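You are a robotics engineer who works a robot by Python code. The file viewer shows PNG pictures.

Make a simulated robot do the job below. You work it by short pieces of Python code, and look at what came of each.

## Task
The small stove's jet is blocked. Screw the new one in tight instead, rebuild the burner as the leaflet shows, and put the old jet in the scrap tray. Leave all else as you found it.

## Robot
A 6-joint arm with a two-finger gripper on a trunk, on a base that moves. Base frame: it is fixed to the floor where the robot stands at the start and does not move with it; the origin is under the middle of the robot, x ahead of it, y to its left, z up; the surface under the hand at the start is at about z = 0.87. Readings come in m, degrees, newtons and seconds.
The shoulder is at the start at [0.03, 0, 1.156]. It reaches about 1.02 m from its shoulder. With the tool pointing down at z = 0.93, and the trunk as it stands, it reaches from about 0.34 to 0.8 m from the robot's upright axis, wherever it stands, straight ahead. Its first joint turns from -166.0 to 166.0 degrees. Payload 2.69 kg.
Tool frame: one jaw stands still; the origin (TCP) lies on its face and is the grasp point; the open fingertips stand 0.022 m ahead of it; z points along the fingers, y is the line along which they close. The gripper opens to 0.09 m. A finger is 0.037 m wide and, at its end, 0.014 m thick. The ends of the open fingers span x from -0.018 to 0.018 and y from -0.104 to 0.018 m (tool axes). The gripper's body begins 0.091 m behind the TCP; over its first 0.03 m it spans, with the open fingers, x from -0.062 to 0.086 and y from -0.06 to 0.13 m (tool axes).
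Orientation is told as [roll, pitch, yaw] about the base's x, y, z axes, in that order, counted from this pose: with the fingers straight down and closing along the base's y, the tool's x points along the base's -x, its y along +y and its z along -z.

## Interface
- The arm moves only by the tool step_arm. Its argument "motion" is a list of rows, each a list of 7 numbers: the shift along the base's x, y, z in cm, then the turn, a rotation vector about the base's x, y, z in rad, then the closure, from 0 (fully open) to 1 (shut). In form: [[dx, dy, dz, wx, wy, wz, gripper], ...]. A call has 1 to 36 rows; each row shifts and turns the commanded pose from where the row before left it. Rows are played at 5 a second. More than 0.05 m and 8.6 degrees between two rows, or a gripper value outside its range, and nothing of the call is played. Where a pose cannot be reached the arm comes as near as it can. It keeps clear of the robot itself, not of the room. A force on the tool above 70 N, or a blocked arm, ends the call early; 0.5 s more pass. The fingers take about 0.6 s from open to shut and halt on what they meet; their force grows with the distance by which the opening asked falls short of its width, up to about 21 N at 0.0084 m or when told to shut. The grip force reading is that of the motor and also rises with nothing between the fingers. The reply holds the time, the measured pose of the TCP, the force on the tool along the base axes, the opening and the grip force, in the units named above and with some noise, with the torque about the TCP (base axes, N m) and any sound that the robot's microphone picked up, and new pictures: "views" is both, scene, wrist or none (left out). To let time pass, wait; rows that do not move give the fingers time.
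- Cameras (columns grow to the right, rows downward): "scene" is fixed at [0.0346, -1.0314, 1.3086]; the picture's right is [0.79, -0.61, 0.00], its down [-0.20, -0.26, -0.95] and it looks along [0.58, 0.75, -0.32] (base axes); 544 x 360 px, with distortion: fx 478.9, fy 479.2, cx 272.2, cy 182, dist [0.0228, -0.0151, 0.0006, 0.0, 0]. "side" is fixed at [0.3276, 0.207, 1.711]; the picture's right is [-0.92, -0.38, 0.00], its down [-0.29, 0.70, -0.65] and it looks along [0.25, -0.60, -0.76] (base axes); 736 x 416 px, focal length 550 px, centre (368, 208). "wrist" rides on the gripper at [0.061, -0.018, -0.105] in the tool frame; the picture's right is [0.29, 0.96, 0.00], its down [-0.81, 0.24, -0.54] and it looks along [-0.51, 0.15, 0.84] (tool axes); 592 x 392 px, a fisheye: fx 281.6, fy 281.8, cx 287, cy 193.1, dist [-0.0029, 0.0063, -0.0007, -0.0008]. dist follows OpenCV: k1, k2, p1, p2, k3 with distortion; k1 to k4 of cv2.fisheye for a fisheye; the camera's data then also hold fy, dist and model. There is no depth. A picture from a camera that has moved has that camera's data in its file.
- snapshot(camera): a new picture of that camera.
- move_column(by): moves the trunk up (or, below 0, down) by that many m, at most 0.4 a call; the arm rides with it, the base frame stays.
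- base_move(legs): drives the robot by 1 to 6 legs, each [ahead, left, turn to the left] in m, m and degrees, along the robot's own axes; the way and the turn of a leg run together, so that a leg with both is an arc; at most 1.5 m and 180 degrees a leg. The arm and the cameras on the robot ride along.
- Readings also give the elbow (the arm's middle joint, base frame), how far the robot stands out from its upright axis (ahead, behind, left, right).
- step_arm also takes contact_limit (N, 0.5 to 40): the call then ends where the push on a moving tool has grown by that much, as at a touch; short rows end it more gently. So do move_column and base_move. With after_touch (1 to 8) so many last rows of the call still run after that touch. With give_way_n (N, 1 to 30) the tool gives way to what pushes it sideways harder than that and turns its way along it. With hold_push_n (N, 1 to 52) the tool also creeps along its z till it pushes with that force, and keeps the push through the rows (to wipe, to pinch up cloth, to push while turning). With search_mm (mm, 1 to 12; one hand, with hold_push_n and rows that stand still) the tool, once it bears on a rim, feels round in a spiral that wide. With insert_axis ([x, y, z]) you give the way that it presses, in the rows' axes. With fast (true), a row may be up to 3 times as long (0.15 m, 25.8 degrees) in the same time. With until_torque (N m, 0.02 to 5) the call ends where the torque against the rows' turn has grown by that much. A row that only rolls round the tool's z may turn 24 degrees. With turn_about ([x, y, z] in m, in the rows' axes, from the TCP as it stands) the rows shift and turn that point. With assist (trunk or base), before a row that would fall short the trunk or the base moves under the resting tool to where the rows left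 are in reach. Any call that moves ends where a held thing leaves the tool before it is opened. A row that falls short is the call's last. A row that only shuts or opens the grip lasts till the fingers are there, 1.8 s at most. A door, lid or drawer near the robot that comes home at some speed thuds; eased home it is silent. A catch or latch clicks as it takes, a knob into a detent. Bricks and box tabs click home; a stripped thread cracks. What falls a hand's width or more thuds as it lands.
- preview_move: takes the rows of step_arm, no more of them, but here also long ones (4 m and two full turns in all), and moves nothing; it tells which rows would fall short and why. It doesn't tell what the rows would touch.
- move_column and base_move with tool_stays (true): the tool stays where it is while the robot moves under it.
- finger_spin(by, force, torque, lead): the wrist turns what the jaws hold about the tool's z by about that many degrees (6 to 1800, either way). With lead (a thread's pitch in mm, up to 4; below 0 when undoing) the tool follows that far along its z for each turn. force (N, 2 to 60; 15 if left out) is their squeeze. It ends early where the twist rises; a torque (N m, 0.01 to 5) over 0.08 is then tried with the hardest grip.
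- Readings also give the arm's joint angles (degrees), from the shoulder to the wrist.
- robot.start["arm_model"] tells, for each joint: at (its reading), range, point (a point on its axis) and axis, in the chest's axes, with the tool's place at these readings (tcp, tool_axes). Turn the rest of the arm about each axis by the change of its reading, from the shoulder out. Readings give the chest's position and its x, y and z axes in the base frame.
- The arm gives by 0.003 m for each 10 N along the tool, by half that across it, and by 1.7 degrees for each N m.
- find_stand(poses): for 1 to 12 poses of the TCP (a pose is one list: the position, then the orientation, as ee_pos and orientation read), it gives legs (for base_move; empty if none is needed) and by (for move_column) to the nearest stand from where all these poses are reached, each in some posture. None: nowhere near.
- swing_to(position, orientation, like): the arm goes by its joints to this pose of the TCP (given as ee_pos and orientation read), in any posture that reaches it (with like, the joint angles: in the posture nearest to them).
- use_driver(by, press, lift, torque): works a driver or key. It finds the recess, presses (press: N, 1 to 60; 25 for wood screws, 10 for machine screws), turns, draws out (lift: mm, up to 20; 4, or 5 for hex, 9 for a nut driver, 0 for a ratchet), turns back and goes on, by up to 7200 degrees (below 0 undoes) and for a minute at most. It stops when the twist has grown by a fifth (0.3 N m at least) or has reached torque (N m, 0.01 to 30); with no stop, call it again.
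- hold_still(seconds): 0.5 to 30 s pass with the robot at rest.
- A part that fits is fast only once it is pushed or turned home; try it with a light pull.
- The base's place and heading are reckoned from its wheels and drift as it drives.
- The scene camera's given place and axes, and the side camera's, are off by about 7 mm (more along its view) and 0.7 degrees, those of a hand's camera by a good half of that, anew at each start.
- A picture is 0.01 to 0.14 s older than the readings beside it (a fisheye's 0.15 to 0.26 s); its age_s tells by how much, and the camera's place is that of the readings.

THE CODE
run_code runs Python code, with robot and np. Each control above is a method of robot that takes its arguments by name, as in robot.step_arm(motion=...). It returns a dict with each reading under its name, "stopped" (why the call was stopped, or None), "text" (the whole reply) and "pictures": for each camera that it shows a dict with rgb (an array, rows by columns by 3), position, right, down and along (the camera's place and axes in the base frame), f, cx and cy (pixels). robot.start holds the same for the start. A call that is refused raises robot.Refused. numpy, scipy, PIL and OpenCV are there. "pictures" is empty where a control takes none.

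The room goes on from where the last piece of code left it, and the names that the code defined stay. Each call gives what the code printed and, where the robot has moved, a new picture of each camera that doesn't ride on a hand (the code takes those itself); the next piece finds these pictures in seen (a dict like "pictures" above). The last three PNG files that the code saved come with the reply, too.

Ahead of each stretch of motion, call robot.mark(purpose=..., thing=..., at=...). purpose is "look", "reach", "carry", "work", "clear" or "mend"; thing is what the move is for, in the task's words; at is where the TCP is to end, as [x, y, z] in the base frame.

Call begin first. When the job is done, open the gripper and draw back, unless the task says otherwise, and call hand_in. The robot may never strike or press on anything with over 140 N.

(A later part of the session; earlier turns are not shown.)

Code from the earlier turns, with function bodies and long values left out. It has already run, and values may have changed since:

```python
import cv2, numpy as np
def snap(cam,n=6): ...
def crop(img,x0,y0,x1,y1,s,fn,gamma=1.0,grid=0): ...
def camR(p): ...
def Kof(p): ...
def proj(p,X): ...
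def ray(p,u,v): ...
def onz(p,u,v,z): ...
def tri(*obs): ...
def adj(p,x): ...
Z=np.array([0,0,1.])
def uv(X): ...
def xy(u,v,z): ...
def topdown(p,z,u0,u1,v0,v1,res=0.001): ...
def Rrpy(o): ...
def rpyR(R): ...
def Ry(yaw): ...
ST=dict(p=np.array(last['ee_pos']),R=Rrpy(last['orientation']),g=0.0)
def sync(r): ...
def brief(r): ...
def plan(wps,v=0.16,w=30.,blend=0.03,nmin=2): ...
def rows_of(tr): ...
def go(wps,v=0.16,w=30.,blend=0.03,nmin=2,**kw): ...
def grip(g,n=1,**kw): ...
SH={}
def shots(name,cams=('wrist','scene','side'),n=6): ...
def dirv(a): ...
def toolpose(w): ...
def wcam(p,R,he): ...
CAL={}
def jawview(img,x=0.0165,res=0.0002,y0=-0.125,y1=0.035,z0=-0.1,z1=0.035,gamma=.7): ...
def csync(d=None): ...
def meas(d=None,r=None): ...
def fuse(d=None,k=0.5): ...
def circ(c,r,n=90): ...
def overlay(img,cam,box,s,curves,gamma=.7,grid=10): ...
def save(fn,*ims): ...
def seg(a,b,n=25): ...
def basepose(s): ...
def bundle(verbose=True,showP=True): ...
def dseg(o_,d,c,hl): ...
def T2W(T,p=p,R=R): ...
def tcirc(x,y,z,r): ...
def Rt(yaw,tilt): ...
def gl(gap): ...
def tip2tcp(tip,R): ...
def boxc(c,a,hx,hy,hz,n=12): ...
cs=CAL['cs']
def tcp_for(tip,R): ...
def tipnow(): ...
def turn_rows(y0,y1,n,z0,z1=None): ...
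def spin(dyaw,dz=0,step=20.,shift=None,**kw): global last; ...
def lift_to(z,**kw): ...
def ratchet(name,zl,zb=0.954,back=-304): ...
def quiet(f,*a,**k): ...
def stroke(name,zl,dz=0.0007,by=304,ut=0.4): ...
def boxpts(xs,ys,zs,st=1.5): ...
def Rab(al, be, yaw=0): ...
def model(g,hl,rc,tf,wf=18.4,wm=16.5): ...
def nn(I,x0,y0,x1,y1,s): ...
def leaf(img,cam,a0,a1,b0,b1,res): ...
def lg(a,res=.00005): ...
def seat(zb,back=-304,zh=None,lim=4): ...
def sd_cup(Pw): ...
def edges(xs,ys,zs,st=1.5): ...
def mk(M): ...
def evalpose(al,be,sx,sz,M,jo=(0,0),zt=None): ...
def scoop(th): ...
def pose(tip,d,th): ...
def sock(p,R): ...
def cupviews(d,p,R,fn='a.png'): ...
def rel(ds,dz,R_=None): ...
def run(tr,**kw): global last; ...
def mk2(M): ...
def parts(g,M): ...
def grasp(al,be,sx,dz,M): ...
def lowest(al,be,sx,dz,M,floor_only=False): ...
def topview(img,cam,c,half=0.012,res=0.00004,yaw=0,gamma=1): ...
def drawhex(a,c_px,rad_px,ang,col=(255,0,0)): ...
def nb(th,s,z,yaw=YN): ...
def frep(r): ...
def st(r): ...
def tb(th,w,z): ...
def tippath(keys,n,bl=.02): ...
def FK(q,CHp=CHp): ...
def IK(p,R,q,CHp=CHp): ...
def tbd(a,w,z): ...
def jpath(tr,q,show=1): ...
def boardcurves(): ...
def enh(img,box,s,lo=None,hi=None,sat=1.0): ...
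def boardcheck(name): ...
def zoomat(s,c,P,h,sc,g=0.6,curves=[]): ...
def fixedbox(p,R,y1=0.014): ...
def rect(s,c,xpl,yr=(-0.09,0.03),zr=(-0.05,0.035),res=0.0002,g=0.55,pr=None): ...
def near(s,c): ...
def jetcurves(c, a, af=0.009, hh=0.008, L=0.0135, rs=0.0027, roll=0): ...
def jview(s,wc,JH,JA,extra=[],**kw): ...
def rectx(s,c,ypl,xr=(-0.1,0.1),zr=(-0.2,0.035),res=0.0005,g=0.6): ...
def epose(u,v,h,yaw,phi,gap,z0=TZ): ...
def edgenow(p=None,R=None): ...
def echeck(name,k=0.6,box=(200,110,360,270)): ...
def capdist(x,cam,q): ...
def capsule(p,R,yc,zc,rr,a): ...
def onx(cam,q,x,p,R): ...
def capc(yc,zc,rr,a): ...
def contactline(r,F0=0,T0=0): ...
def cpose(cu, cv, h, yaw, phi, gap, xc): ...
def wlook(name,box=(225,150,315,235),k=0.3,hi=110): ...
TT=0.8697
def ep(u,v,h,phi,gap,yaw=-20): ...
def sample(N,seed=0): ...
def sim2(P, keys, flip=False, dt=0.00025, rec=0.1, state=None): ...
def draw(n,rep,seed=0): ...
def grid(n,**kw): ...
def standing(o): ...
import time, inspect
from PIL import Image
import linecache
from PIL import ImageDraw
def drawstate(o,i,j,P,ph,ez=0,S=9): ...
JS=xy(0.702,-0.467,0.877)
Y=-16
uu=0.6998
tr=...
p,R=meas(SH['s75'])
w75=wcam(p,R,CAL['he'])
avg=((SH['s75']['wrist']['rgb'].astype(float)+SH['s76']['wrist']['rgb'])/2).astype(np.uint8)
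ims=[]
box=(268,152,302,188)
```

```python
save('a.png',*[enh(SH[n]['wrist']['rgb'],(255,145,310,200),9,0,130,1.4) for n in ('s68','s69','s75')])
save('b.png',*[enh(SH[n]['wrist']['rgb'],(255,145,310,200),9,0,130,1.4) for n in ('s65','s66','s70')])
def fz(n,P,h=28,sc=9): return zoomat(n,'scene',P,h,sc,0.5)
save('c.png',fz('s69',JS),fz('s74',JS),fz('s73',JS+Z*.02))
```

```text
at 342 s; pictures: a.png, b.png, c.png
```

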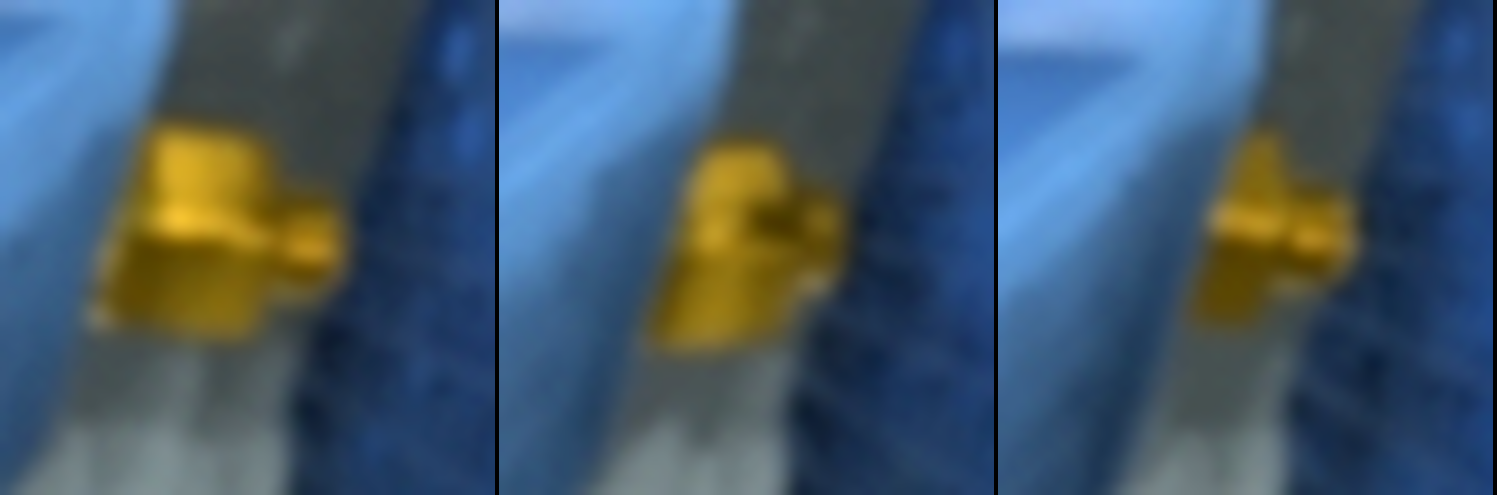

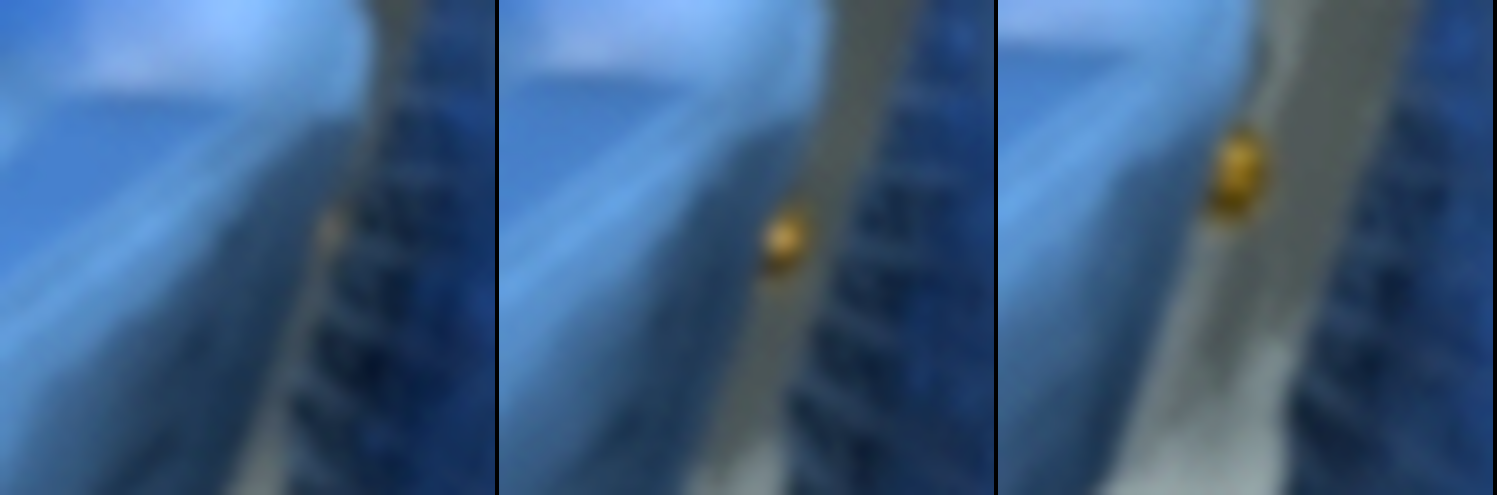

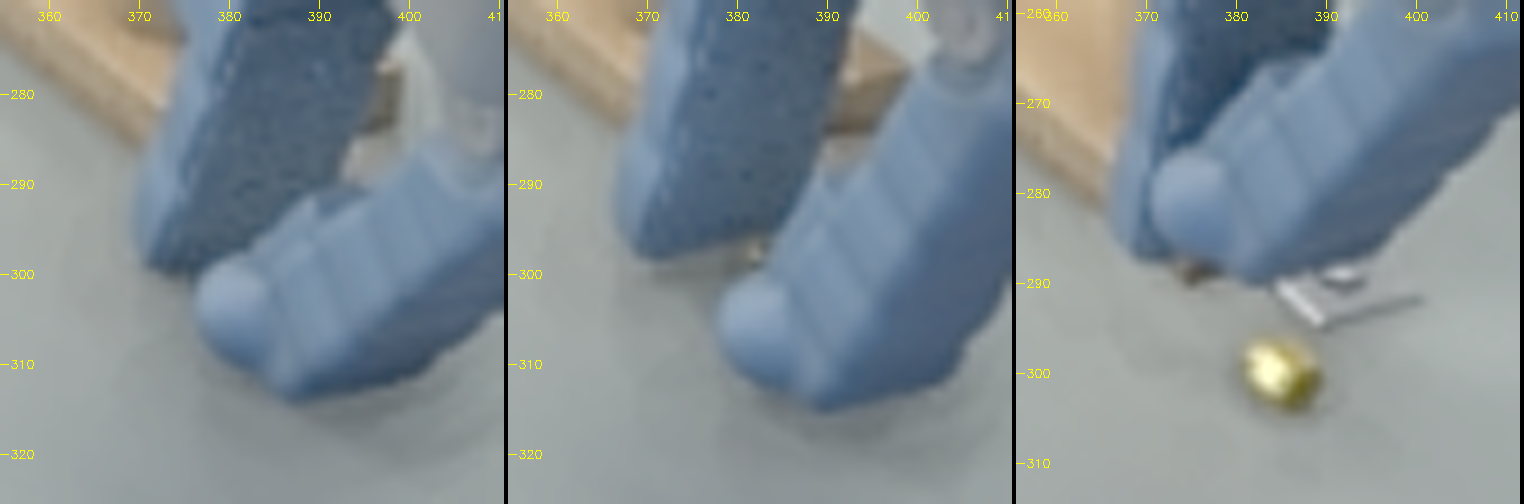

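```python
import cv2
def sideview(nm,x=0.0185,yr=(-0.06,0.025),zr=(-0.025,0.032),sc=8500,cam='scene',g=0.5,pose_=None):
    d=SH[nm]; p,R=meas(d) if pose_ is None else pose_
    ys=np.arange(yr[0],yr[1],1/sc); zs=np.arange(zr[0],zr[1],1/sc)
    YY,ZZ=np.meshgrid(ys,zs); Pp=np.stack([np.full_like(YY,x),YY,ZZ],-1).reshape(-1,3)@R.T+p
    q=proj(cs[cam],Pp).astype(np.float32).reshape(*YY.shape,2)
    im=cv2.remap(d[cam]['rgb'],q[...,0],q[...,1],cv2.INTER_CUBIC)
    im=(255*(im/255.)**g).astype(np.uint8); I=Image.fromarray(im); D=ImageDraw.Draw(I)
    for y in np.arange(-0.06,0.03,0.01):
        for z in np.arange(-0.02,0.04,0.01):
            X_,Z_=(y-yr[0])*sc,(z-zr[0])*sc; D.line([X_-3,Z_,X_+3,Z_],fill='red'); D.line([X_,Z_-3,X_,Z_+3],fill='red')
        D.text(((y-yr[0])*sc+2,2),f'{y*1000:.0f}',fill='yellow')
    for z in np.arange(-0.02,0.04,0.01): D.text((2,(z-zr[0])*sc),f'{z*1000:.0f}',fill='yellow')
    D.text((300,14),f"{nm} gap {d['r']['finger_gap']}",fill='white')
    return I
W=Image.new('RGB',(1450,970))
for i,nm in enumerate(('s79','s69','s74','s80')): W.paste(sideview(nm),(725*(i%2),485*(i//2)))
W.save('a.png')
```

```text
at 342 s; pictures: a.png
```

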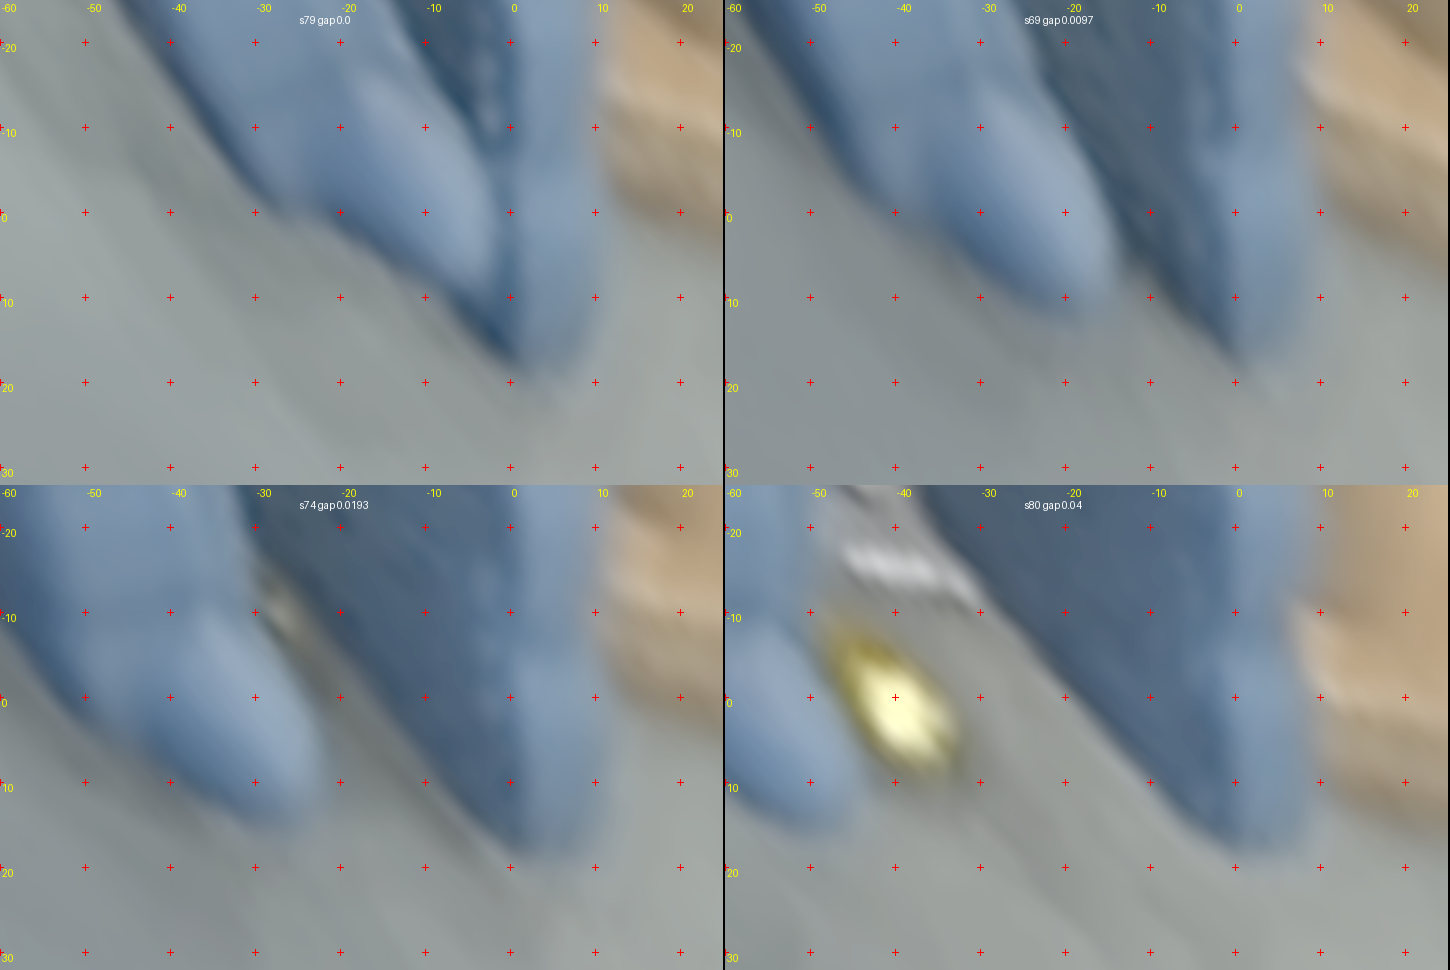

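```python
rows=[]
for nm,d in SH.items():
    try:
        r=d['r']; p=np.array(r['ee_pos']); R=Rrpy(r['orientation'])
    except Exception as e: continue
    for c in ('scene','side'):
        if c not in d: continue
        v=np.array(d[c]['position'])-p; L=np.linalg.norm(v); t=R.T@v/L
        rows.append((abs(t[0]),nm,c,np.round(t,2),round(L,2),r['finger_gap']))
rows.sort(key=lambda x:-x[0])
for x in rows[:25]: print(x)
```

```text
(np.float64(0.9670886033434367), 's11', 'scene', array([ 0.97,  0.04, -0.25]), np.float64(1.08), 0.0514)
(np.float64(0.9659064837562815), 's16', 'scene', array([ 0.97,  0.03, -0.26]), np.float64(1.08), 0.0557)
(np.float64(0.9656618279030693), 's8', 'scene', array([ 0.97,  0.03, -0.26]), np.float64(1.08), 0.0677)
(np.float64(0.9631815127173387), 's14', 'scene', array([ 0.96,  0.03, -0.27]), np.float64(1.08), 0.07)
(np.float64(0.9604312276104152), 's9', 'scene', array([ 0.96,  0.03, -0.28]), np.float64(1.08), 0.0624)
(np.float64(0.9603897828678566), 's10', 'scene', array([ 0.96,  0.04, -0.28]), np.float64(1.08), 0.0514)
(np.float64(0.9573701222899195), 's15', 'scene', array([ 0.96,  0.04, -0.29]), np.float64(1.09), 0.0557)
(np.float64(0.9367975764410422), 's37', 'scene', array([-0.94, -0.02, -0.35]), np.float64(0.85), 0.0173)
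(np.float64(0.9355517598973195), 's27', 'scene', array([-0.94,  0.28, -0.22]), np.float64(1.07), 0.0173)
(np.float64(0.9289939969633737), 's40', 'scene', array([-0.93,  0.12, -0.35]), np.float64(0.86), 0.0173)
(np.float64(0.924653560583694), 's39', 'scene', array([-0.92,  0.12, -0.36]), np.float64(0.86), 0.0173)
(np.float64(0.9173155231867338), 's41', 'scene', array([-0.92,  0.25, -0.31]), np.float64(0.83), 0.0173)
(np.float64(0.9173155231867338), 's42', 'scene', array([-0.92,  0.25, -0.31]), np.float64(0.83), 0.0173)
(np.float64(0.8995387155407446), 's22', 'scene', array([ 0.9 ,  0.38, -0.22]), np.float64(1.07), 0.0173)
(np.float64(0.8981634777476709), 's17', 'scene', array([ 0.9 ,  0.18, -0.4 ]), np.float64(0.95), 0.0557)
(np.float64(0.894189181881106), 's12', 'scene', array([ 0.89,  0.05, -0.45]), np.float64(0.91), 0.0514)
(np.float64(0.8939933924586003), 's13', 'scene', array([ 0.89,  0.05, -0.45]), np.float64(0.91), 0.0514)
(np.float64(0.8378635111046587), 's38', 'scene', array([-0.84,  0.39, -0.38]), np.float64(0.86), 0.0173)
(np.float64(0.8291563603074733), 's6', 'scene', array([ 0.83, -0.51, -0.23]), np.float64(1.03), 0.0059)
(np.float64(0.8261193042157603), 's2', 'scene', array([ 0.83, -0.52, -0.22]), np.float64(1.03), 0.0546)
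(np.float64(0.8175490858273017), 's3', 'scene', array([ 0.82, -0.51, -0.28]), np.float64(1.04), 0.0252)
(np.float64(0.8117959092361917), 's4', 'scene', array([ 0.81, -0.5 , -0.3 ]), np.float64(1.04), 0.0252)
(np.float64(0.811677865392838), 's5', 'scene', array([ 0.81, -0.5 , -0.3 ]), np.float64(1.04), 0.0059)
(np.float64(0.7719575137162038), 's45', 'scene', array([-0.77,  0.44, -0.46]), np.float64(0.75), 0.0173)
(np.float64(0.7578868249121006), 's46', 'side', array([ 0.76, -0.12, -0.64]), np.float64(1.07), 0.0173)
at 342 s; pictures: none, as the robot has not moved
```

```python
def sideview2(nm,x=0.0185,yr=(-0.10,0.035),zr=(-0.10,0.035),sc=3600,cam='scene',g=0.5):
    d=SH[nm]; r=d['r']; p=np.array(r['ee_pos']); R=Rrpy(r['orientation'])
    ys=np.arange(yr[0],yr[1],1/sc); zs=np.arange(zr[0],zr[1],1/sc)
    YY,ZZ=np.meshgrid(ys,zs); Pp=np.stack([np.full_like(YY,x),YY,ZZ],-1).reshape(-1,3)@R.T+p
    q=proj(cs[cam],Pp).astype(np.float32).reshape(*YY.shape,2)
    im=cv2.remap(d[cam]['rgb'],q[...,0],q[...,1],cv2.INTER_CUBIC)
    im=(255*(im/255.)**g).astype(np.uint8); I=Image.fromarray(im); D=ImageDraw.Draw(I)
    for y in np.arange(-0.10,0.04,0.01):
        for z in np.arange(-0.10,0.04,0.01):
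            X_,Z_=(y-yr[0])*sc,(z-zr[0])*sc; D.ellipse([X_-1,Z_-1,X_+1,Z_+1],fill='red')
        D.text(((y-yr[0])*sc+2,2),f'{y*1000:.0f}',fill='yellow')
    for z in np.arange(-0.10,0.04,0.01): D.text((2,(z-zr[0])*sc),f'{z*1000:.0f}',fill='yellow')
    D.text((200,14),f"{nm} gap {d['r']['finger_gap']}",fill='white')
    return I
W=Image.new('RGB',(1470,980))
for i,(nm,x) in enumerate((('s37',-.0185),('s40',-.0185),('s8',.0185),('s13',.0185),('s6',.0185),('s3',.0185))): W.paste(sideview2(nm,x),(490*(i%3),490*(i//3)))
W.save('a.png')
```

```text
at 342 s; pictures: a.png
```

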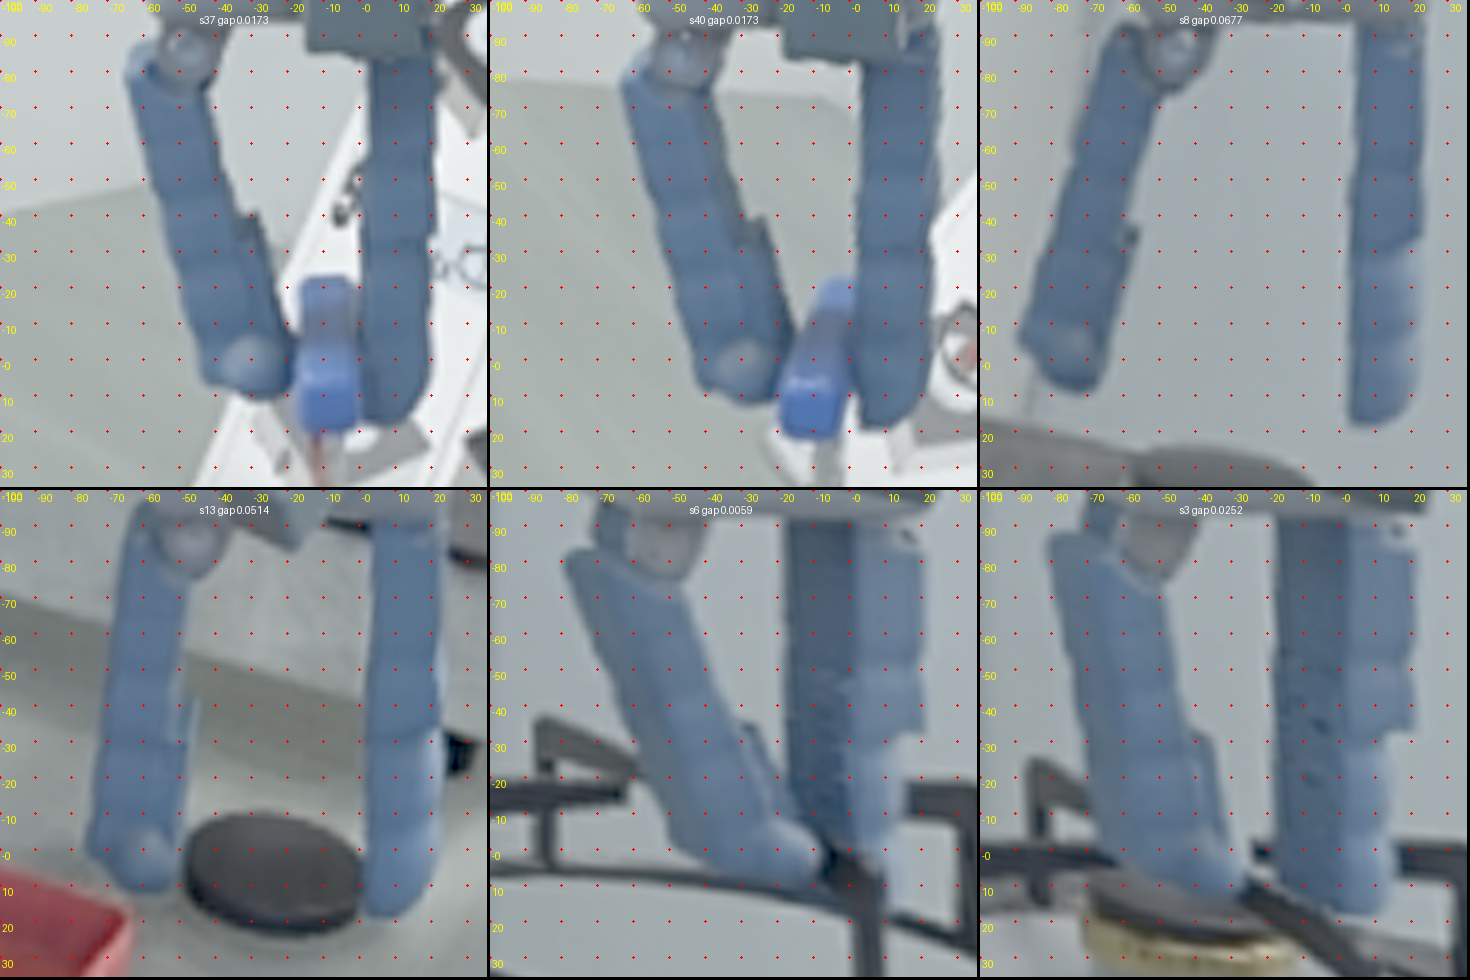

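```python
ims=[]; box=(262,152,302,190)
p,R=meas(SH['s69']); w69=wcam(p,R,CAL['he']); print(edgenow(p,R))
for pit in (15,27,39):
    a=dirv(70)*np.cos(np.radians(pit))-Z*np.sin(np.radians(pit))
    sh=onz(w69,284.8,171.8,TT+0.001+0.00275*np.cos(np.radians(pit))+0.005*np.sin(np.radians(pit)))
    c=sh-a*0.0083
    ims.append(overlay(SH['s69']['wrist']['rgb'],w69,box,12,jetcurves(c,a,af=.0095,hh=.0083,L=.0128),0.55,10))
save('a.png',*ims)
for nm in ('s64','s65','s68','s69','s74','s75','s76','s77','s79','s80'):
    d=SH[nm]; r=d['r']; p1,R1=np.array(r['ee_pos']),Rrpy(r['orientation']); p2,R2=toolpose(d['wrist'])
    print(nm,np.round((edgenow(p1,R1)[2]-TT)*1000,1),np.round((edgenow(p2,R2)[2]-TT)*1000,1),'cmd',np.round((edgenow(*d['cmd'])[2]-TT)*1000,1),r.get('mean force',r['wrist_force']),r['wrist_torque'],r['finger_gap'],r['finger_force'])
```

```text
[ 0.7038 -0.4569  0.8702]
s64 -1.2 0.9 cmd 6.7 [-2.11, -0.93, 4.69] [-0.13, 0.07, 0.02] 0.0177 0.1
s65 0.1 0.9 cmd 0.0 [-0.87, 1.08, 5.79] [0.05, -0.02, -0.01] 0.0001 1.8
s68 0.7 0.9 cmd 0.0 [0.09, 0.04, 0.26] [0.0, 0.0, -0.02] 0.0125 0.1
s69 0.5 0.5 cmd -0.4 [0.47, 0.54, 2.39] [0.04, -0.02, -0.02] 0.0097 1.4
s74 3.9 4.3 cmd 3.5 [-0.1, 0.1, -0.1] [0.0, 0.03, -0.02] 0.0193 0.0
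s75 1.3 1.9 cmd -0.7 [0.48, 0.05, 4.57] [0.04, -0.01, -0.01] 0.008 7.7
s76 1.3 2.0 cmd -0.7 [0.01, 0.23, 4.67] [0.02, 0.02, 0.01] 0.008 7.4
s77 4.7 4.5 cmd -0.7 [-0.48, 0.46, 4.13] [-0.05, -0.01, -0.03] 0.006 0.1
s79 1.9 2.4 cmd -0.7 [-0.1, 0.12, -0.07] [0.02, 0.0, -0.02] 0.0 16.0
s80 18.1 17.8 cmd 20.0 [-1.0, 0.8, -0.4] [0.03, -0.05, 0.0] 0.04 0.1
at 342 s; pictures: a.png
```

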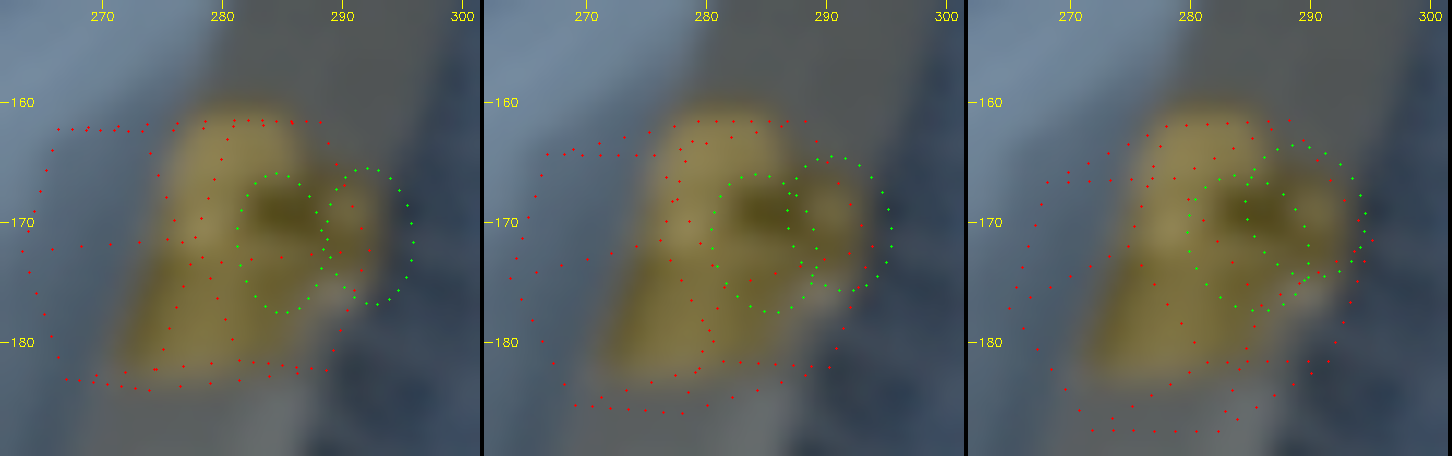

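```python
def sample4(N,seed=0):
    g=np.random.default_rng(seed); P={}
    P['r']=g.uniform(8.5,11,N); P['zc']=(21.3-g.uniform(-0.3,2.0,N)-P['r']-(18.2+P['r'])*.25)/.968
    P['mr']=g.uniform(.15,1.2,N); P['mf']=np.where(g.random(N)<.5,P['mr'],g.uniform(.3,1.5,N)); P['mt']=g.uniform(.25,1.0,N); P['k']=np.exp(g.uniform(np.log(3),np.log(25),N))
    P['dh']=g.normal(0,.4,N); P['dg']=g.normal(0,.6,N); P['t']=g.uniform(4,18,N); P['x0']=g.uniform(0,1.0,N); P['w']=g.uniform(4.0,5.0,N); P['rs']=g.uniform(2.4,3.0,N)
    P['c']=g.uniform(0,1.2,N)*(g.random(N)<.5); P['Ls']=g.uniform(4,5.2,N)
    return P
def sim4(P,TT_,keys,dt=2.5e-4,rec=0.1,flip=False,latch=None):
    N=len(P['r']); K=np.array([[np.broadcast_to(np.array(v,float),(N,)) for v in k] for k in keys]); m=6e-6*4; I=m*20; W=0.058
    o=np.ones(N); L1=3.0*o; L0=L1+P['Ls']; L2=-5.3*o; rs=P['rs']; w=P['w']
    VX=np.array([L0,L0,L1,L1,L2,L2]); VZ=np.array([rs,-rs,w,-w,w,-w]); rects=[(L1,L0,rs,0*o),(L2,L1,w,P['c'])]
    ph=np.radians(K[0,2])
    if not flip: th=0*o; x=K[0,0]-(w+rs-K[0,1])*np.tan(ph)-L0-P['x0']
    else: th=np.pi*o; x=K[0,0]-(2*w-K[0,1])*np.tan(ph)+L2-P['x0']
    z=w.copy(); vx=0*o; vz=0*o; om=0*o; dx=0*o; dz=0*o; g=K[0,3]+P['dg']
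    PY,PZ=-48.,-83.; RR=np.hypot(PY+18.2+P['r'],P['zc']-PZ)
    S=np.zeros((16,N)); k=P['k']; c=2*np.sqrt(k*m)*.35; out=[]; prev=None; n=int((TT_[-1]-TT_[0])/dt); T=TT_[0]+np.arange(n)*dt; U_=np.interp(T,TT_,np.arange(len(TT_)))
    MU=np.vstack([np.tile(P['mt'],(6,1)),np.tile(P['mf'],(8,1)),np.tile(P['mr'],(2,1))]); ns=int(round(rec/dt))
    for i in range(n):
        j_=min(int(U_[i]),len(TT_)-2); kk=K[j_]+(K[j_+1]-K[j_])*(U_[i]-j_)
        ex=kk[0]+dx; ez=kk[1]+dz+P['dh']; ph=np.radians(kk[2]); cp,sp=np.cos(ph),np.sin(ph)
        cy=-(g+P['r']); cz=PZ+np.sqrt(RR**2-(cy-PY)**2); CX=ex+cy*cp+(cz-22)*sp; CZ=ez+cy*sp-(cz-22)*cp
        if prev is None: prev=(ex,ez,CX,CZ,ph)
        vE=((ex-prev[0])/dt,(ez-prev[1])/dt); vC=((CX-prev[2])/dt,(CZ-prev[3])/dt); wH=(ph-prev[4])/dt; prev=(ex,ez,CX,CZ,ph)
        ct,st_=np.cos(th),np.sin(th); RX=VX*ct-VZ*st_; RZ=VX*st_+VZ*ct; X=x+RX; Zz=z+RZ
        D,NX,NZ,QX,QZ,UX,UZ=np.zeros((7,16,N))
        D[:6]=-Zz; NZ[:6]=1; QX[:6]=RX; QZ[:6]=RZ
        ty=(X-ex)*cp+(Zz-ez)*sp; tz=-((X-ex)*sp-(Zz-ez)*cp); ins=(ty>0)&(tz>0)&(ty<18); f=ty<tz
        D[6:12]=np.where(ins,np.minimum(ty,tz),-1); NX[6:12]=np.where(f,-cp,sp); NZ[6:12]=np.where(f,-sp,-cp); QX[6:12]=RX; QZ[6:12]=RZ
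        UX[6:12]=vE[0]-wH*(Zz-ez); UZ[6:12]=vE[1]+wH*(X-ex)
        for j,(a,b,h,cc) in enumerate(rects):
            lx=(ex-x)*ct+(ez-z)*st_; lz=-(ex-x)*st_+(ez-z)*ct; d1=np.minimum(lx-a,b-lx) if j else np.where(lx>a,b-lx,-1); d2=h-np.abs(lz); f=d1<d2
            nx=np.where(f,np.where((lx-a<b-lx)&(j==1),1.,-1.),0); nz=np.where(f,0,-np.sign(lz)); D[12+j]=np.minimum(d1,d2); NX[12+j]=nx*ct-nz*st_; NZ[12+j]=nx*st_+nz*ct; QX[12+j]=ex-x; QZ[12+j]=ez-z; UX[12+j]=vE[0]; UZ[12+j]=vE[1]
            lx=(CX-x)*ct+(CZ-z)*st_; lz=-(CX-x)*st_+(CZ-z)*ct; px=np.clip(lx,a+cc,b-cc); pz=np.clip(lz,-h+cc,h-cc); dd=np.hypot(px-lx,pz-lz)+1e-9; nx=(px-lx)/dd; nz=(pz-lz)/dd; px=px-nx*cc; pz=pz-nz*cc; dd=dd-cc
            D[14+j]=P['r']-dd; NX[14+j]=nx*ct-nz*st_; NZ[14+j]=nx*st_+nz*ct; QX[14+j]=px*ct-pz*st_; QZ[14+j]=px*st_+pz*ct
            UX[14+j]=vC[0]-wH*NZ[14+j]*dd; UZ[14+j]=vC[1]+wH*NX[14+j]*dd
        wx=vx-om*QZ-UX; wz=vz+om*QX-UZ; vn=wx*NX+wz*NZ; vt=-wx*NZ+wz*NX
        Fn=np.where(D>0,np.maximum(k*D-c*vn,0),0)
        S=np.clip(S-k*vt*dt,-MU*Fn,MU*Fn); Ft=np.clip(S-c*vt*.5,-MU*Fn,MU*Fn)
        FX=Fn*NX-Ft*NZ; FZ=Fn*NZ+Ft*NX
        vx+=FX.sum(0)/m*dt; vz+=(FZ.sum(0)-W)/m*dt; om+=(QX*FZ-QZ*FX).sum(0)/I*dt; x+=vx*dt; z+=vz*dt; th+=om*dt
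        heel=ez+np.where(sp<0,P['t']*sp-(18-P['t'])*(1-cp),0)
        low=np.minimum(heel,CZ-P['r']); Nt=np.maximum(-low,0)*25
        dx+=(-FX[6:].sum(0)-6*dx)/.25*dt; dz+=(-FZ[6:].sum(0)+Nt-3.3*dz)/.25*dt
        sl=(cy-PY)/(cz-PZ); fy=-(FX[14:16].sum(0)*cp+FZ[14:16].sum(0)*sp); fz=-(FX[14:16].sum(0)*sp-FZ[14:16].sum(0)*cp)
        fm=np.clip(2.5*(g-kk[3]-P['dg']),-21,21); g=np.maximum(g+(-fm-(fy-sl*fz))/.12*dt,0)
        if i%ns==0 or i==n-1: out.append([T[i]*o,-np.degrees(th),z,x-ex,g,fm,3.3*dz])
    return np.array(out)
t_=time.time(); N=1500; P4=sample4(N,1)
o1=sim4(P4,[0,.1,.2,.4,.6],[(0,-.2,19,13.5),(0,-.3,19,12.4),(0,-.7,19.6,12.4),(0,-.8,20,8.8),(0,-.8,20,8.8)])
P4b=dict(P4); P4b['dh']=np.random.default_rng(5).normal(0.2,.5,N)
o2=sim4(P4b,[0,.1,.3,.5,.7],[(0,-.5,17,13.5),(0,-.7,17,12.4),(0,-1,17,9.3),(0,-1,17,5),(0,-1,17,5)])
print(time.time()-t_)
ok1=(o1[-1,1]>12)&(o1[-1,1]<32)&(o1[-1,5]<3.5); ok2=(o2[-1,1]<8)
print(ok1.mean(),ok2.mean(),(ok1&ok2).sum())
print('E1',[np.percentile(o1[-1,j],[10,50,90]).round(1) for j in (1,4,5,6)])
print('E2',[np.percentile(o2[-1,j],[10,50,90]).round(1) for j in (1,4,5,6)])
if ok2.sum(): print('E2 flat',[np.percentile(o2[-1,j][ok2],[10,50,90]).round(1) for j in (1,4,5,6)])
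for k_ in P4:
    print(k_,np.percentile(P4[k_][ok1],[10,50,90]).round(2),np.percentile(P4[k_][ok2],[10,50,90]).round(2),np.percentile(P4[k_][ok1&ok2],[10,50,90]).round(2) if (ok1&ok2).sum() else '')
```

```text
22.846132278442383
0.030666666666666665 0.516 5
E1 [array([0. , 0. , 8.2]), array([8.2, 8.9, 9.7]), array([0., 0., 1.]), array([0.9, 2.4, 3.9])]
E2 [array([ 0. ,  7. , 27.7]), array([4.5, 5.4, 6.7]), array([0. , 0.3, 3.8]), array([0.6, 2.3, 4.2])]
E2 flat [array([0. , 0. , 4.8]), array([4.4, 5.1, 6.2]), array([0. , 0. , 0.7]), array([0.4, 2.3, 4.2])]
r [8.59 9.12 9.77] [ 8.97 10.07 10.83] [8.74 9.11 9.67]
zc [4.26 5.22 6.11] [1.95 3.22 4.6 ] [4.05 4.63 5.32]
mr [0.21 0.48 1.04] [0.22 0.62 1.09] [0.21 0.26 0.81]
mf [0.24 0.45 1.14] [0.3  0.78 1.29] [0.21 0.26 0.81]
mt [0.32 0.6  0.95] [0.3  0.59 0.92] [0.32 0.33 0.54]
k [ 3.48  7.19 19.54] [ 3.65  8.75 20.37] [ 5.37  7.98 21.61]
dh [-0.61 -0.    0.5 ] [-0.54  0.    0.48] [-0.94 -0.68  0.11]
dg [-1.11 -0.52 -0.04] [-0.68 -0.01  0.84] [-0.76 -0.67 -0.02]
t [ 6.18 12.2  17.23] [ 5.35 10.59 16.44] [ 8.33 10.76 14.23]
x0 [0.24 0.69 0.95] [0.07 0.4  0.84] [0.01 0.24 0.64]
w [4.22 4.76 4.96] [4.06 4.33 4.8 ] [4.16 4.31 4.73]
rs [2.52 2.75 2.97] [2.45 2.69 2.94] [2.48 2.86 2.97]
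c [0.   0.   0.77] [0.   0.06 0.97] [0.   0.   0.58]
Ls [4.28 4.96 5.16] [4.09 4.52 5.03] [4.43 4.79 5.12]
at 342 s; pictures: none, as the robot has not moved
```

```python
for nm,d in SH.items():
    r=d['r']
    if r and r['finger_force']>0.6: print(nm,r['t'],'asked?',r['finger_gap'],r['finger_force'],r['orientation'],np.round(r['ee_pos'],3))
import re
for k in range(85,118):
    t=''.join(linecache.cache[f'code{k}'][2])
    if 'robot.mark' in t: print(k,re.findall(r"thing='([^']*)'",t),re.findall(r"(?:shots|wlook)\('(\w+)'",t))
```

```text
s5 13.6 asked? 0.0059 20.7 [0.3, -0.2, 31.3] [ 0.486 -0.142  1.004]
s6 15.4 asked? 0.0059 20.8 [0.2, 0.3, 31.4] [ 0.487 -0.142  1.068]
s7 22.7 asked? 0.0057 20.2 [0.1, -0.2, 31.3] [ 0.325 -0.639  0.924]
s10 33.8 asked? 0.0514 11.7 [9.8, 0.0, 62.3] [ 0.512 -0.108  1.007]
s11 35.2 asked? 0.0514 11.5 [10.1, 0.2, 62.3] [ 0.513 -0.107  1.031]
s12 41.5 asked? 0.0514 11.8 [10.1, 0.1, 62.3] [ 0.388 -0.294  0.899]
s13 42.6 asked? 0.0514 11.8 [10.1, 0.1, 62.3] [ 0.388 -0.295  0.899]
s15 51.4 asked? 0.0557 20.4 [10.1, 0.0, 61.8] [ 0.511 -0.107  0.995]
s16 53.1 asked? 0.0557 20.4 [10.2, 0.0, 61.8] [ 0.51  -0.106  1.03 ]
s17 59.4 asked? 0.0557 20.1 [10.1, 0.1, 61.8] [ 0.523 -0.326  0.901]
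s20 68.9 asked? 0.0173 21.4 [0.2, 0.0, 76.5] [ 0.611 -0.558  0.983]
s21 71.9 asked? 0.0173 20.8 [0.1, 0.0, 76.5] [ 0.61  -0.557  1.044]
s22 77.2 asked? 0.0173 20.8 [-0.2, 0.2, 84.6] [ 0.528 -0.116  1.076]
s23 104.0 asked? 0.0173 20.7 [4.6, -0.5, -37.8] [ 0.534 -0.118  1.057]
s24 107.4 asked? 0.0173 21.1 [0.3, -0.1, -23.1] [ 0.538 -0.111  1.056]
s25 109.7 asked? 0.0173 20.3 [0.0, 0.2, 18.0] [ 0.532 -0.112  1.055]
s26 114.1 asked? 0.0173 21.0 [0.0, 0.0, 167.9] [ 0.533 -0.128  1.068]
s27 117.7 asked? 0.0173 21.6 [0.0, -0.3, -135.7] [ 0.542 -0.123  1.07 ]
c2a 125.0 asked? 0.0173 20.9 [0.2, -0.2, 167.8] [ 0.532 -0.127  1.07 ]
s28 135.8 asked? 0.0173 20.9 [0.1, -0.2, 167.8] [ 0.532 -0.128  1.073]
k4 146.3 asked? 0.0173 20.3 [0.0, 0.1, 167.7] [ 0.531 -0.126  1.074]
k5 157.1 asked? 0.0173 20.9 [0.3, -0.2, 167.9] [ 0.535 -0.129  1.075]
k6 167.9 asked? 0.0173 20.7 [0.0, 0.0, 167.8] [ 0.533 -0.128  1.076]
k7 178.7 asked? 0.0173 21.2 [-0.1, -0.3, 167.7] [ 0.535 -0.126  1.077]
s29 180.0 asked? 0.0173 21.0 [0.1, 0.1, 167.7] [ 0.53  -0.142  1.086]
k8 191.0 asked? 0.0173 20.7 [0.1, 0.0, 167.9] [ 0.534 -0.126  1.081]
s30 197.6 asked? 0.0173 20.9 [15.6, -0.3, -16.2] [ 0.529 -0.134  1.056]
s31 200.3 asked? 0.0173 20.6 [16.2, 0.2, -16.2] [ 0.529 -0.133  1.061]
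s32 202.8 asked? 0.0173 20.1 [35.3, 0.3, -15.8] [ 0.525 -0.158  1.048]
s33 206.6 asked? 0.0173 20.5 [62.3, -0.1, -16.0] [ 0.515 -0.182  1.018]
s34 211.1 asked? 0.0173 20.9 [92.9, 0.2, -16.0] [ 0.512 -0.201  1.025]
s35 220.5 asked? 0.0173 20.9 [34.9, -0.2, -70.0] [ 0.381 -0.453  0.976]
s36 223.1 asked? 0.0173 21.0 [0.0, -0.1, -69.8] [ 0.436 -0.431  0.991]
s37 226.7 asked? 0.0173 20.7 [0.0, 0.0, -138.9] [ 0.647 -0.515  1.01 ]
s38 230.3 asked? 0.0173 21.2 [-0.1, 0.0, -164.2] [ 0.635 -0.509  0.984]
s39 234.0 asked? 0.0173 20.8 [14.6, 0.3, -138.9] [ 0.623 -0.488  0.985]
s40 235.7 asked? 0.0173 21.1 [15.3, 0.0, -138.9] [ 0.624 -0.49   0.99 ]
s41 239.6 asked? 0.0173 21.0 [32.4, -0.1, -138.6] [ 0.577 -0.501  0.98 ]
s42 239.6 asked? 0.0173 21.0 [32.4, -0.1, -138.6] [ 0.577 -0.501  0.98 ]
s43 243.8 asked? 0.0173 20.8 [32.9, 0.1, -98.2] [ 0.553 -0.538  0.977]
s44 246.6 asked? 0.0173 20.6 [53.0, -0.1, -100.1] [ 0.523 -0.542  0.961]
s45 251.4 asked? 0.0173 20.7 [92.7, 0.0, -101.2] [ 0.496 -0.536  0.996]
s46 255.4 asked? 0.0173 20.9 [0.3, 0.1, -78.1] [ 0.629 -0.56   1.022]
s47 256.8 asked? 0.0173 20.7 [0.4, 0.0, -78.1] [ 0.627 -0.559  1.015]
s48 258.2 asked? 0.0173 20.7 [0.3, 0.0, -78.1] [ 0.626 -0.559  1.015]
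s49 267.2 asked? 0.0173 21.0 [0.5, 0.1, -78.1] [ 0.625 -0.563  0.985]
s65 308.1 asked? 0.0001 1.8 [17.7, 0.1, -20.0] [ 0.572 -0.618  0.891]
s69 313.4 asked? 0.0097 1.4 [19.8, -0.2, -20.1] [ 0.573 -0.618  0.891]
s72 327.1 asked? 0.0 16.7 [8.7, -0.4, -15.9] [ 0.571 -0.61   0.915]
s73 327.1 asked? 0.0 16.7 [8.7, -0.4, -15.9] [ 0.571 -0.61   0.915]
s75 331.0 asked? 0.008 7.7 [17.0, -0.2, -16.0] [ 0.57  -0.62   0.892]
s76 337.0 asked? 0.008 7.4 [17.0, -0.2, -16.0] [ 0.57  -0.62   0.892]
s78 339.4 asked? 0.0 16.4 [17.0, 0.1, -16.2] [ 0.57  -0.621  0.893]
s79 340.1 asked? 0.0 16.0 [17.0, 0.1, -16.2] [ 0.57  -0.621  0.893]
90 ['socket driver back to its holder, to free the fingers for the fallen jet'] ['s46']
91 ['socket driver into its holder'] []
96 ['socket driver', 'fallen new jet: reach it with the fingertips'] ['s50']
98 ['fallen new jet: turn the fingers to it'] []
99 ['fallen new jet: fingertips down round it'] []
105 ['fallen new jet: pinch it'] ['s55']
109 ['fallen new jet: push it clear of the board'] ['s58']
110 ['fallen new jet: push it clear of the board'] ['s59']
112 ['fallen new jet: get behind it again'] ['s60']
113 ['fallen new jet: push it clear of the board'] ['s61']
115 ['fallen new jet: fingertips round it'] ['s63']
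at 342 s; pictures: none, as the robot has not moved
```

```python
s4=inspect.getsource(sim4)
s5_=s4.replace("def sim4(","def sim5(").replace("low=np.minimum(heel,CZ-P['r'])","al=np.arctan2(cy-PY,cz-PZ)-np.arctan2(-18.2-P['r']-PY,P['zc']-PZ); oy=cy+P['oy']*np.cos(al)+P['oz']*np.sin(al); oz=cz-P['oy']*np.sin(al)+P['oz']*np.cos(al); OZ=ez+oy*sp-(oz-22)*cp\n        low=np.minimum(np.minimum(heel,CZ-P['r']),OZ)").replace("-21,21)","-P['fm'],P['fm'])")
exec(s5_)
def sample5(N,seed=0):
    P=sample4(N,seed); g=np.random.default_rng(seed+100)
    P['mr']=g.uniform(.3,1.1,N); P['mf']=np.where(g.random(N)<.6,P['mr'],g.uniform(.4,1.2,N)); P['r']=g.uniform(8.7,10.5,N); P['zc']=(21.3-g.uniform(-0.3,1.5,N)-P['r']-(18.2+P['r'])*.25)/.968
    P['oy']=-g.uniform(12,16,N); P['oz']=(P['r']-g.uniform(0,3,N)+P['oy']*.25)/.968; P['fm']=np.full(N,8.); P['w']=g.uniform(4.3,5.0,N)
    return P
def tile(P,rep): return {k:np.tile(v,rep) for k,v in P.items()}
n=100; PB=sample5(n,2)
C_,(ph_,h_)=grid(n,ph=(17,20,22,24,27),h=(-1,0.5,2))
t_=time.time(); o=sim5(tile(PB,len(C_)),[0,.1,.6,.7,.8],[(0,h_+1.2,ph_,12.5),(0,h_,ph_,12.0),(0,h_,ph_,0),(0,h_,ph_,-6),(0,h_,ph_,-6)],rec=.05); print(time.time()-t_)
print('up',(o[-1,1]>35).reshape(5,3,n).mean(2).round(2))
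for j,nm in ((1,'pitch'),(4,'gap'),(6,'Fz')): print(nm,np.median(o[-1,j].reshape(5,3,n),2).round(1).tolist())
print('maxf',np.median(o[:12,5].max(0).reshape(5,3,n),2).round(1).tolist())
up=(o[-1,1]>35).reshape(5,3,n)
for i in (0,2,3):
    print(i,{k:(np.median(PB[k][up[i,0]]).round(2) if up[i,0].any() else None,np.median(PB[k][~up[i,0]]).round(2) if (~up[i,0]).any() else None) for k in ('mr','mf','mt','r','w','c','k','dh')})
```

```text
11.291642904281616
up [[0.62 0.3  0.04]
 [0.81 0.57 0.06]
 [0.84 0.58 0.1 ]
 [0.85 0.68 0.12]
 [0.9  0.71 0.11]]
pitch [[43.4, 0.0, 0.0], [48.2, 37.4, 0.0], [46.8, 38.2, 0.0], [45.2, 40.2, 0.0], [42.2, 39.6, 2.1]]
gap [[0.0, 0.0, 0.0], [0.0, 0.0, 0.0], [0.0, 0.0, 0.0], [0.0, 0.0, 0.0], [0.0, 0.0, 0.0]]
Fz [[2.9, 0.0, 0.0], [2.9, 0.0, 0.0], [3.0, 0.0, 0.0], [3.0, 0.1, 0.0], [3.0, 0.2, 0.0]]
maxf [[4.1, 2.9, 2.9], [4.3, 3.6, 2.9], [4.4, 3.8, 2.9], [4.4, 3.7, 2.9], [4.4, 3.8, 2.9]]
0 {'mr': (np.float64(0.72), np.float64(0.76)), 'mf': (np.float64(0.76), np.float64(0.82)), 'mt': (np.float64(0.66), np.float64(0.66)), 'r': (np.float64(9.63), np.float64(9.73)), 'w': (np.float64(4.72), np.float64(4.65)), 'c': (np.float64(0.0), np.float64(0.0)), 'k': (np.float64(7.87), np.float64(13.67)), 'dh': (np.float64(-0.01), np.float64(0.02))}
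2 {'mr': (np.float64(0.68), np.float64(0.94)), 'mf': (np.float64(0.75), np.float64(0.96)), 'mt': (np.float64(0.69), np.float64(0.62)), 'r': (np.float64(9.69), np.float64(9.55)), 'w': (np.float64(4.67), np.float64(4.8)), 'c': (np.float64(0.0), np.float64(0.0)), 'k': (np.float64(8.74), np.float64(18.26)), 'dh': (np.float64(-0.0), np.float64(-0.02))}
3 {'mr': (np.float64(0.67), np.float64(0.94)), 'mf': (np.float64(0.75), np.float64(0.96)), 'mt': (np.float64(0.69), np.float64(0.61)), 'r': (np.float64(9.7), np.float64(9.45)), 'w': (np.float64(4.68), np.float64(4.8)), 'c': (np.float64(0.0), np.float64(0.0)), 'k': (np.float64(8.91), np.float64(18.13)), 'dh': (np.float64(0.0), np.float64(-0.1))}
at 342 s; pictures: none, as the robot has not moved
```

```python
n=80; PB=sample5(n,7)
C_,(p1,p2,h2,g2)=grid(n,p1=(20.5,23),p2=(0,-4,-8),h2=(-1,-2),g2=(6.0,-6))
t_=time.time()
o=sim5(tile(PB,len(C_)),[0,.1,.15,.3,.45,.5,.65,.7,.85],[(0,0.2,p1-1,12.5),(0,-1,p1,12.4),(0,-1,p1,8.7),(0,-1,p1,8.7),(0,h2,p1+p2,8.7),(0,h2,p1+p2,g2),(0,h2,p1+p2,g2),(0,h2,p1+p2,-6),(0,h2,p1+p2,-6)],rec=.05); print(time.time()-t_)
for c,a,b,c3,d,e in zip(C_,np.percentile(o[6,1].reshape(-1,n),[20,50,80],axis=1).T,np.median(o[9,1].reshape(-1,n),1),np.median(o[13,1].reshape(-1,n),1),(o[-1,1]>33).reshape(-1,n).mean(1),np.median(o[-1,1].reshape(-1,n),1)): print(c,a.round(0),b.round(0),c3.round(0),'up',d.round(2),e.round(0))
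```

```text
16.961692333221436
(20.5, 0, -1, 6.0) [0. 2. 7.] 3.0 12.0 up 0.8 48.0
(20.5, 0, -1, -6) [0. 2. 7.] 3.0 46.0 up 0.8 49.0
(20.5, 0, -2, 6.0) [0. 2. 7.] 3.0 12.0 up 0.81 48.0
(20.5, 0, -2, -6) [0. 2. 7.] 3.0 47.0 up 0.8 49.0
(20.5, -4, -1, 6.0) [0. 2. 7.] 6.0 16.0 up 0.72 48.0
(20.5, -4, -1, -6) [0. 2. 7.] 6.0 47.0 up 0.75 49.0
(20.5, -4, -2, 6.0) [0. 2. 7.] 7.0 16.0 up 0.74 50.0
(20.5, -4, -2, -6) [0. 2. 7.] 7.0 48.0 up 0.75 51.0
(20.5, -8, -1, 6.0) [0. 2. 7.] 10.0 18.0 up 0.57 47.0
(20.5, -8, -1, -6) [0. 2. 7.] 10.0 47.0 up 0.56 47.0
(20.5, -8, -2, 6.0) [0. 2. 7.] 10.0 18.0 up 0.61 48.0
(20.5, -8, -2, -6) [0. 2. 7.] 10.0 48.0 up 0.59 48.0
(23, 0, -1, 6.0) [0. 2. 6.] 2.0 12.0 up 0.81 46.0
(23, 0, -1, -6) [0. 2. 6.] 2.0 45.0 up 0.82 47.0
(23, 0, -2, 6.0) [0. 2. 6.] 3.0 12.0 up 0.82 46.0
(23, 0, -2, -6) [0. 2. 6.] 3.0 46.0 up 0.82 47.0
(23, -4, -1, 6.0) [0. 2. 6.] 7.0 17.0 up 0.79 49.0
(23, -4, -1, -6) [0. 2. 6.] 7.0 47.0 up 0.8 50.0
(23, -4, -2, 6.0) [0. 2. 6.] 7.0 18.0 up 0.79 50.0
(23, -4, -2, -6) [0. 2. 6.] 7.0 48.0 up 0.8 50.0
(23, -8, -1, 6.0) [0. 2. 6.] 10.0 19.0 up 0.72 50.0
(23, -8, -1, -6) [0. 2. 6.] 10.0 47.0 up 0.72 50.0
(23, -8, -2, 6.0) [0. 2. 6.] 10.0 19.0 up 0.75 50.0
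(23, -8, -2, -6) [0. 2. 6.] 10.0 49.0 up 0.75 52.0
at 342 s; pictures: none, as the robot has not moved
```

```python
def sample6(N,seed=0):
    P=sample5(N,seed); g=np.random.default_rng(seed+200)
    P['mr']=np.exp(g.uniform(np.log(.15),np.log(1.1),N)); P['mf']=np.where(g.random(N)<.6,P['mr'],np.exp(g.uniform(np.log(.15),np.log(1.1),N)))
    P['r']=g.uniform(8.,10.5,N); P['zc']=(21.3-g.uniform(-0.8,1.5,N)-P['r']-(18.2+P['r'])*.25)/.968; P['oz']=(P['r']-g.uniform(0,3,N)+P['oy']*.25)/.968
    P['dg']=g.normal(0,.7,N); P['dh']=g.normal(0,.3,N); P['x0']=g.uniform(0,.5,N); P['Ls']=g.uniform(4,5.5,N)
    return P
t_=time.time(); N=3000; P6=sample6(N,11)
o1=sim5(P6,[0,.1,.15,.35],[(0,-.3,19,12.5),(0,-.7,19.8,12.5),(0,-.7,19.8,9.1),(0,-.7,19.8,9.1)])
ok1=(o1[-1,1]>13)&(o1[-1,1]<28); print(ok1.sum(),time.time()-t_)
Pa={k:np.tile(v[ok1],6) for k,v in P6.items()}; M=len(Pa['r']); g_=np.random.default_rng(3); Pb=dict(Pa); Pb['dh']=g_.normal(0.3,.7,M)
o2=sim5(Pb,[0,.1,.15,.3,.35,.6],[(0,-.5,17,12.5),(0,-1,17,12.5),(0,-1,17,9.1),(0,-1,17,9.1),(0,-1,17,0),(0,-1,17,0)])
ok2=o2[-1,1]<8; print(ok2.sum(),M,time.time()-t_)
if ok2.sum(): print('E2 flat',[np.percentile(o2[-1,j][ok2],[10,50,90]).round(1) for j in (1,4,5,6)])
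for k_ in P6: print(k_,np.percentile(P6[k_][ok1],[10,50,90]).round(2),np.percentile(Pb[k_][ok2],[10,50,90]).round(2) if ok2.sum() else '')
print('stall',((o2[-1,4]>6)).sum())
```

```text
202 12.040902614593506
39 1212 19.27303981781006
E2 flat [array([0. , 0. , 4.6]), array([0. , 0. , 9.8]), array([0.9, 2.3, 8. ]), array([0. , 0.1, 4.1])]
r [8.17 8.71 9.83] [8.2  9.27 9.93]
zc [4.56 5.82 6.85] [3.65 4.2  6.18]
mr [0.17 0.3  0.69] [0.17 0.22 0.61]
mf [0.17 0.29 0.58] [0.17 0.31 0.61]
mt [0.32 0.55 0.9 ] [0.31 0.48 0.64]
k [ 3.52  6.87 18.43] [ 3.79 16.16 22.25]
dh [-0.51  0.    0.4 ] [-0.41  1.04  1.79]
dg [-1.46 -0.78 -0.17] [-1.78 -0.92 -0.36]
t [ 5.76 11.08 16.72] [ 6.31 11.03 15.24]
x0 [0.04 0.31 0.47] [0.01 0.11 0.45]
w [4.41 4.72 4.93] [4.38 4.62 4.84]
rs [2.44 2.7  2.95] [2.47 2.74 2.9 ]
c [0.   0.   0.86] [0.   0.   0.84]
Ls [4.72 5.19 5.44] [4.66 5.11 5.37]
oy [-15.55 -13.88 -12.29] [-15.81 -14.4  -12.18]
oz [2.62 4.05 5.41] [2.96 4.59 6.44]
fm [8. 8. 8.] [8. 8. 8.]
stall 34
at 342 s; pictures: none, as the robot has not moved
```

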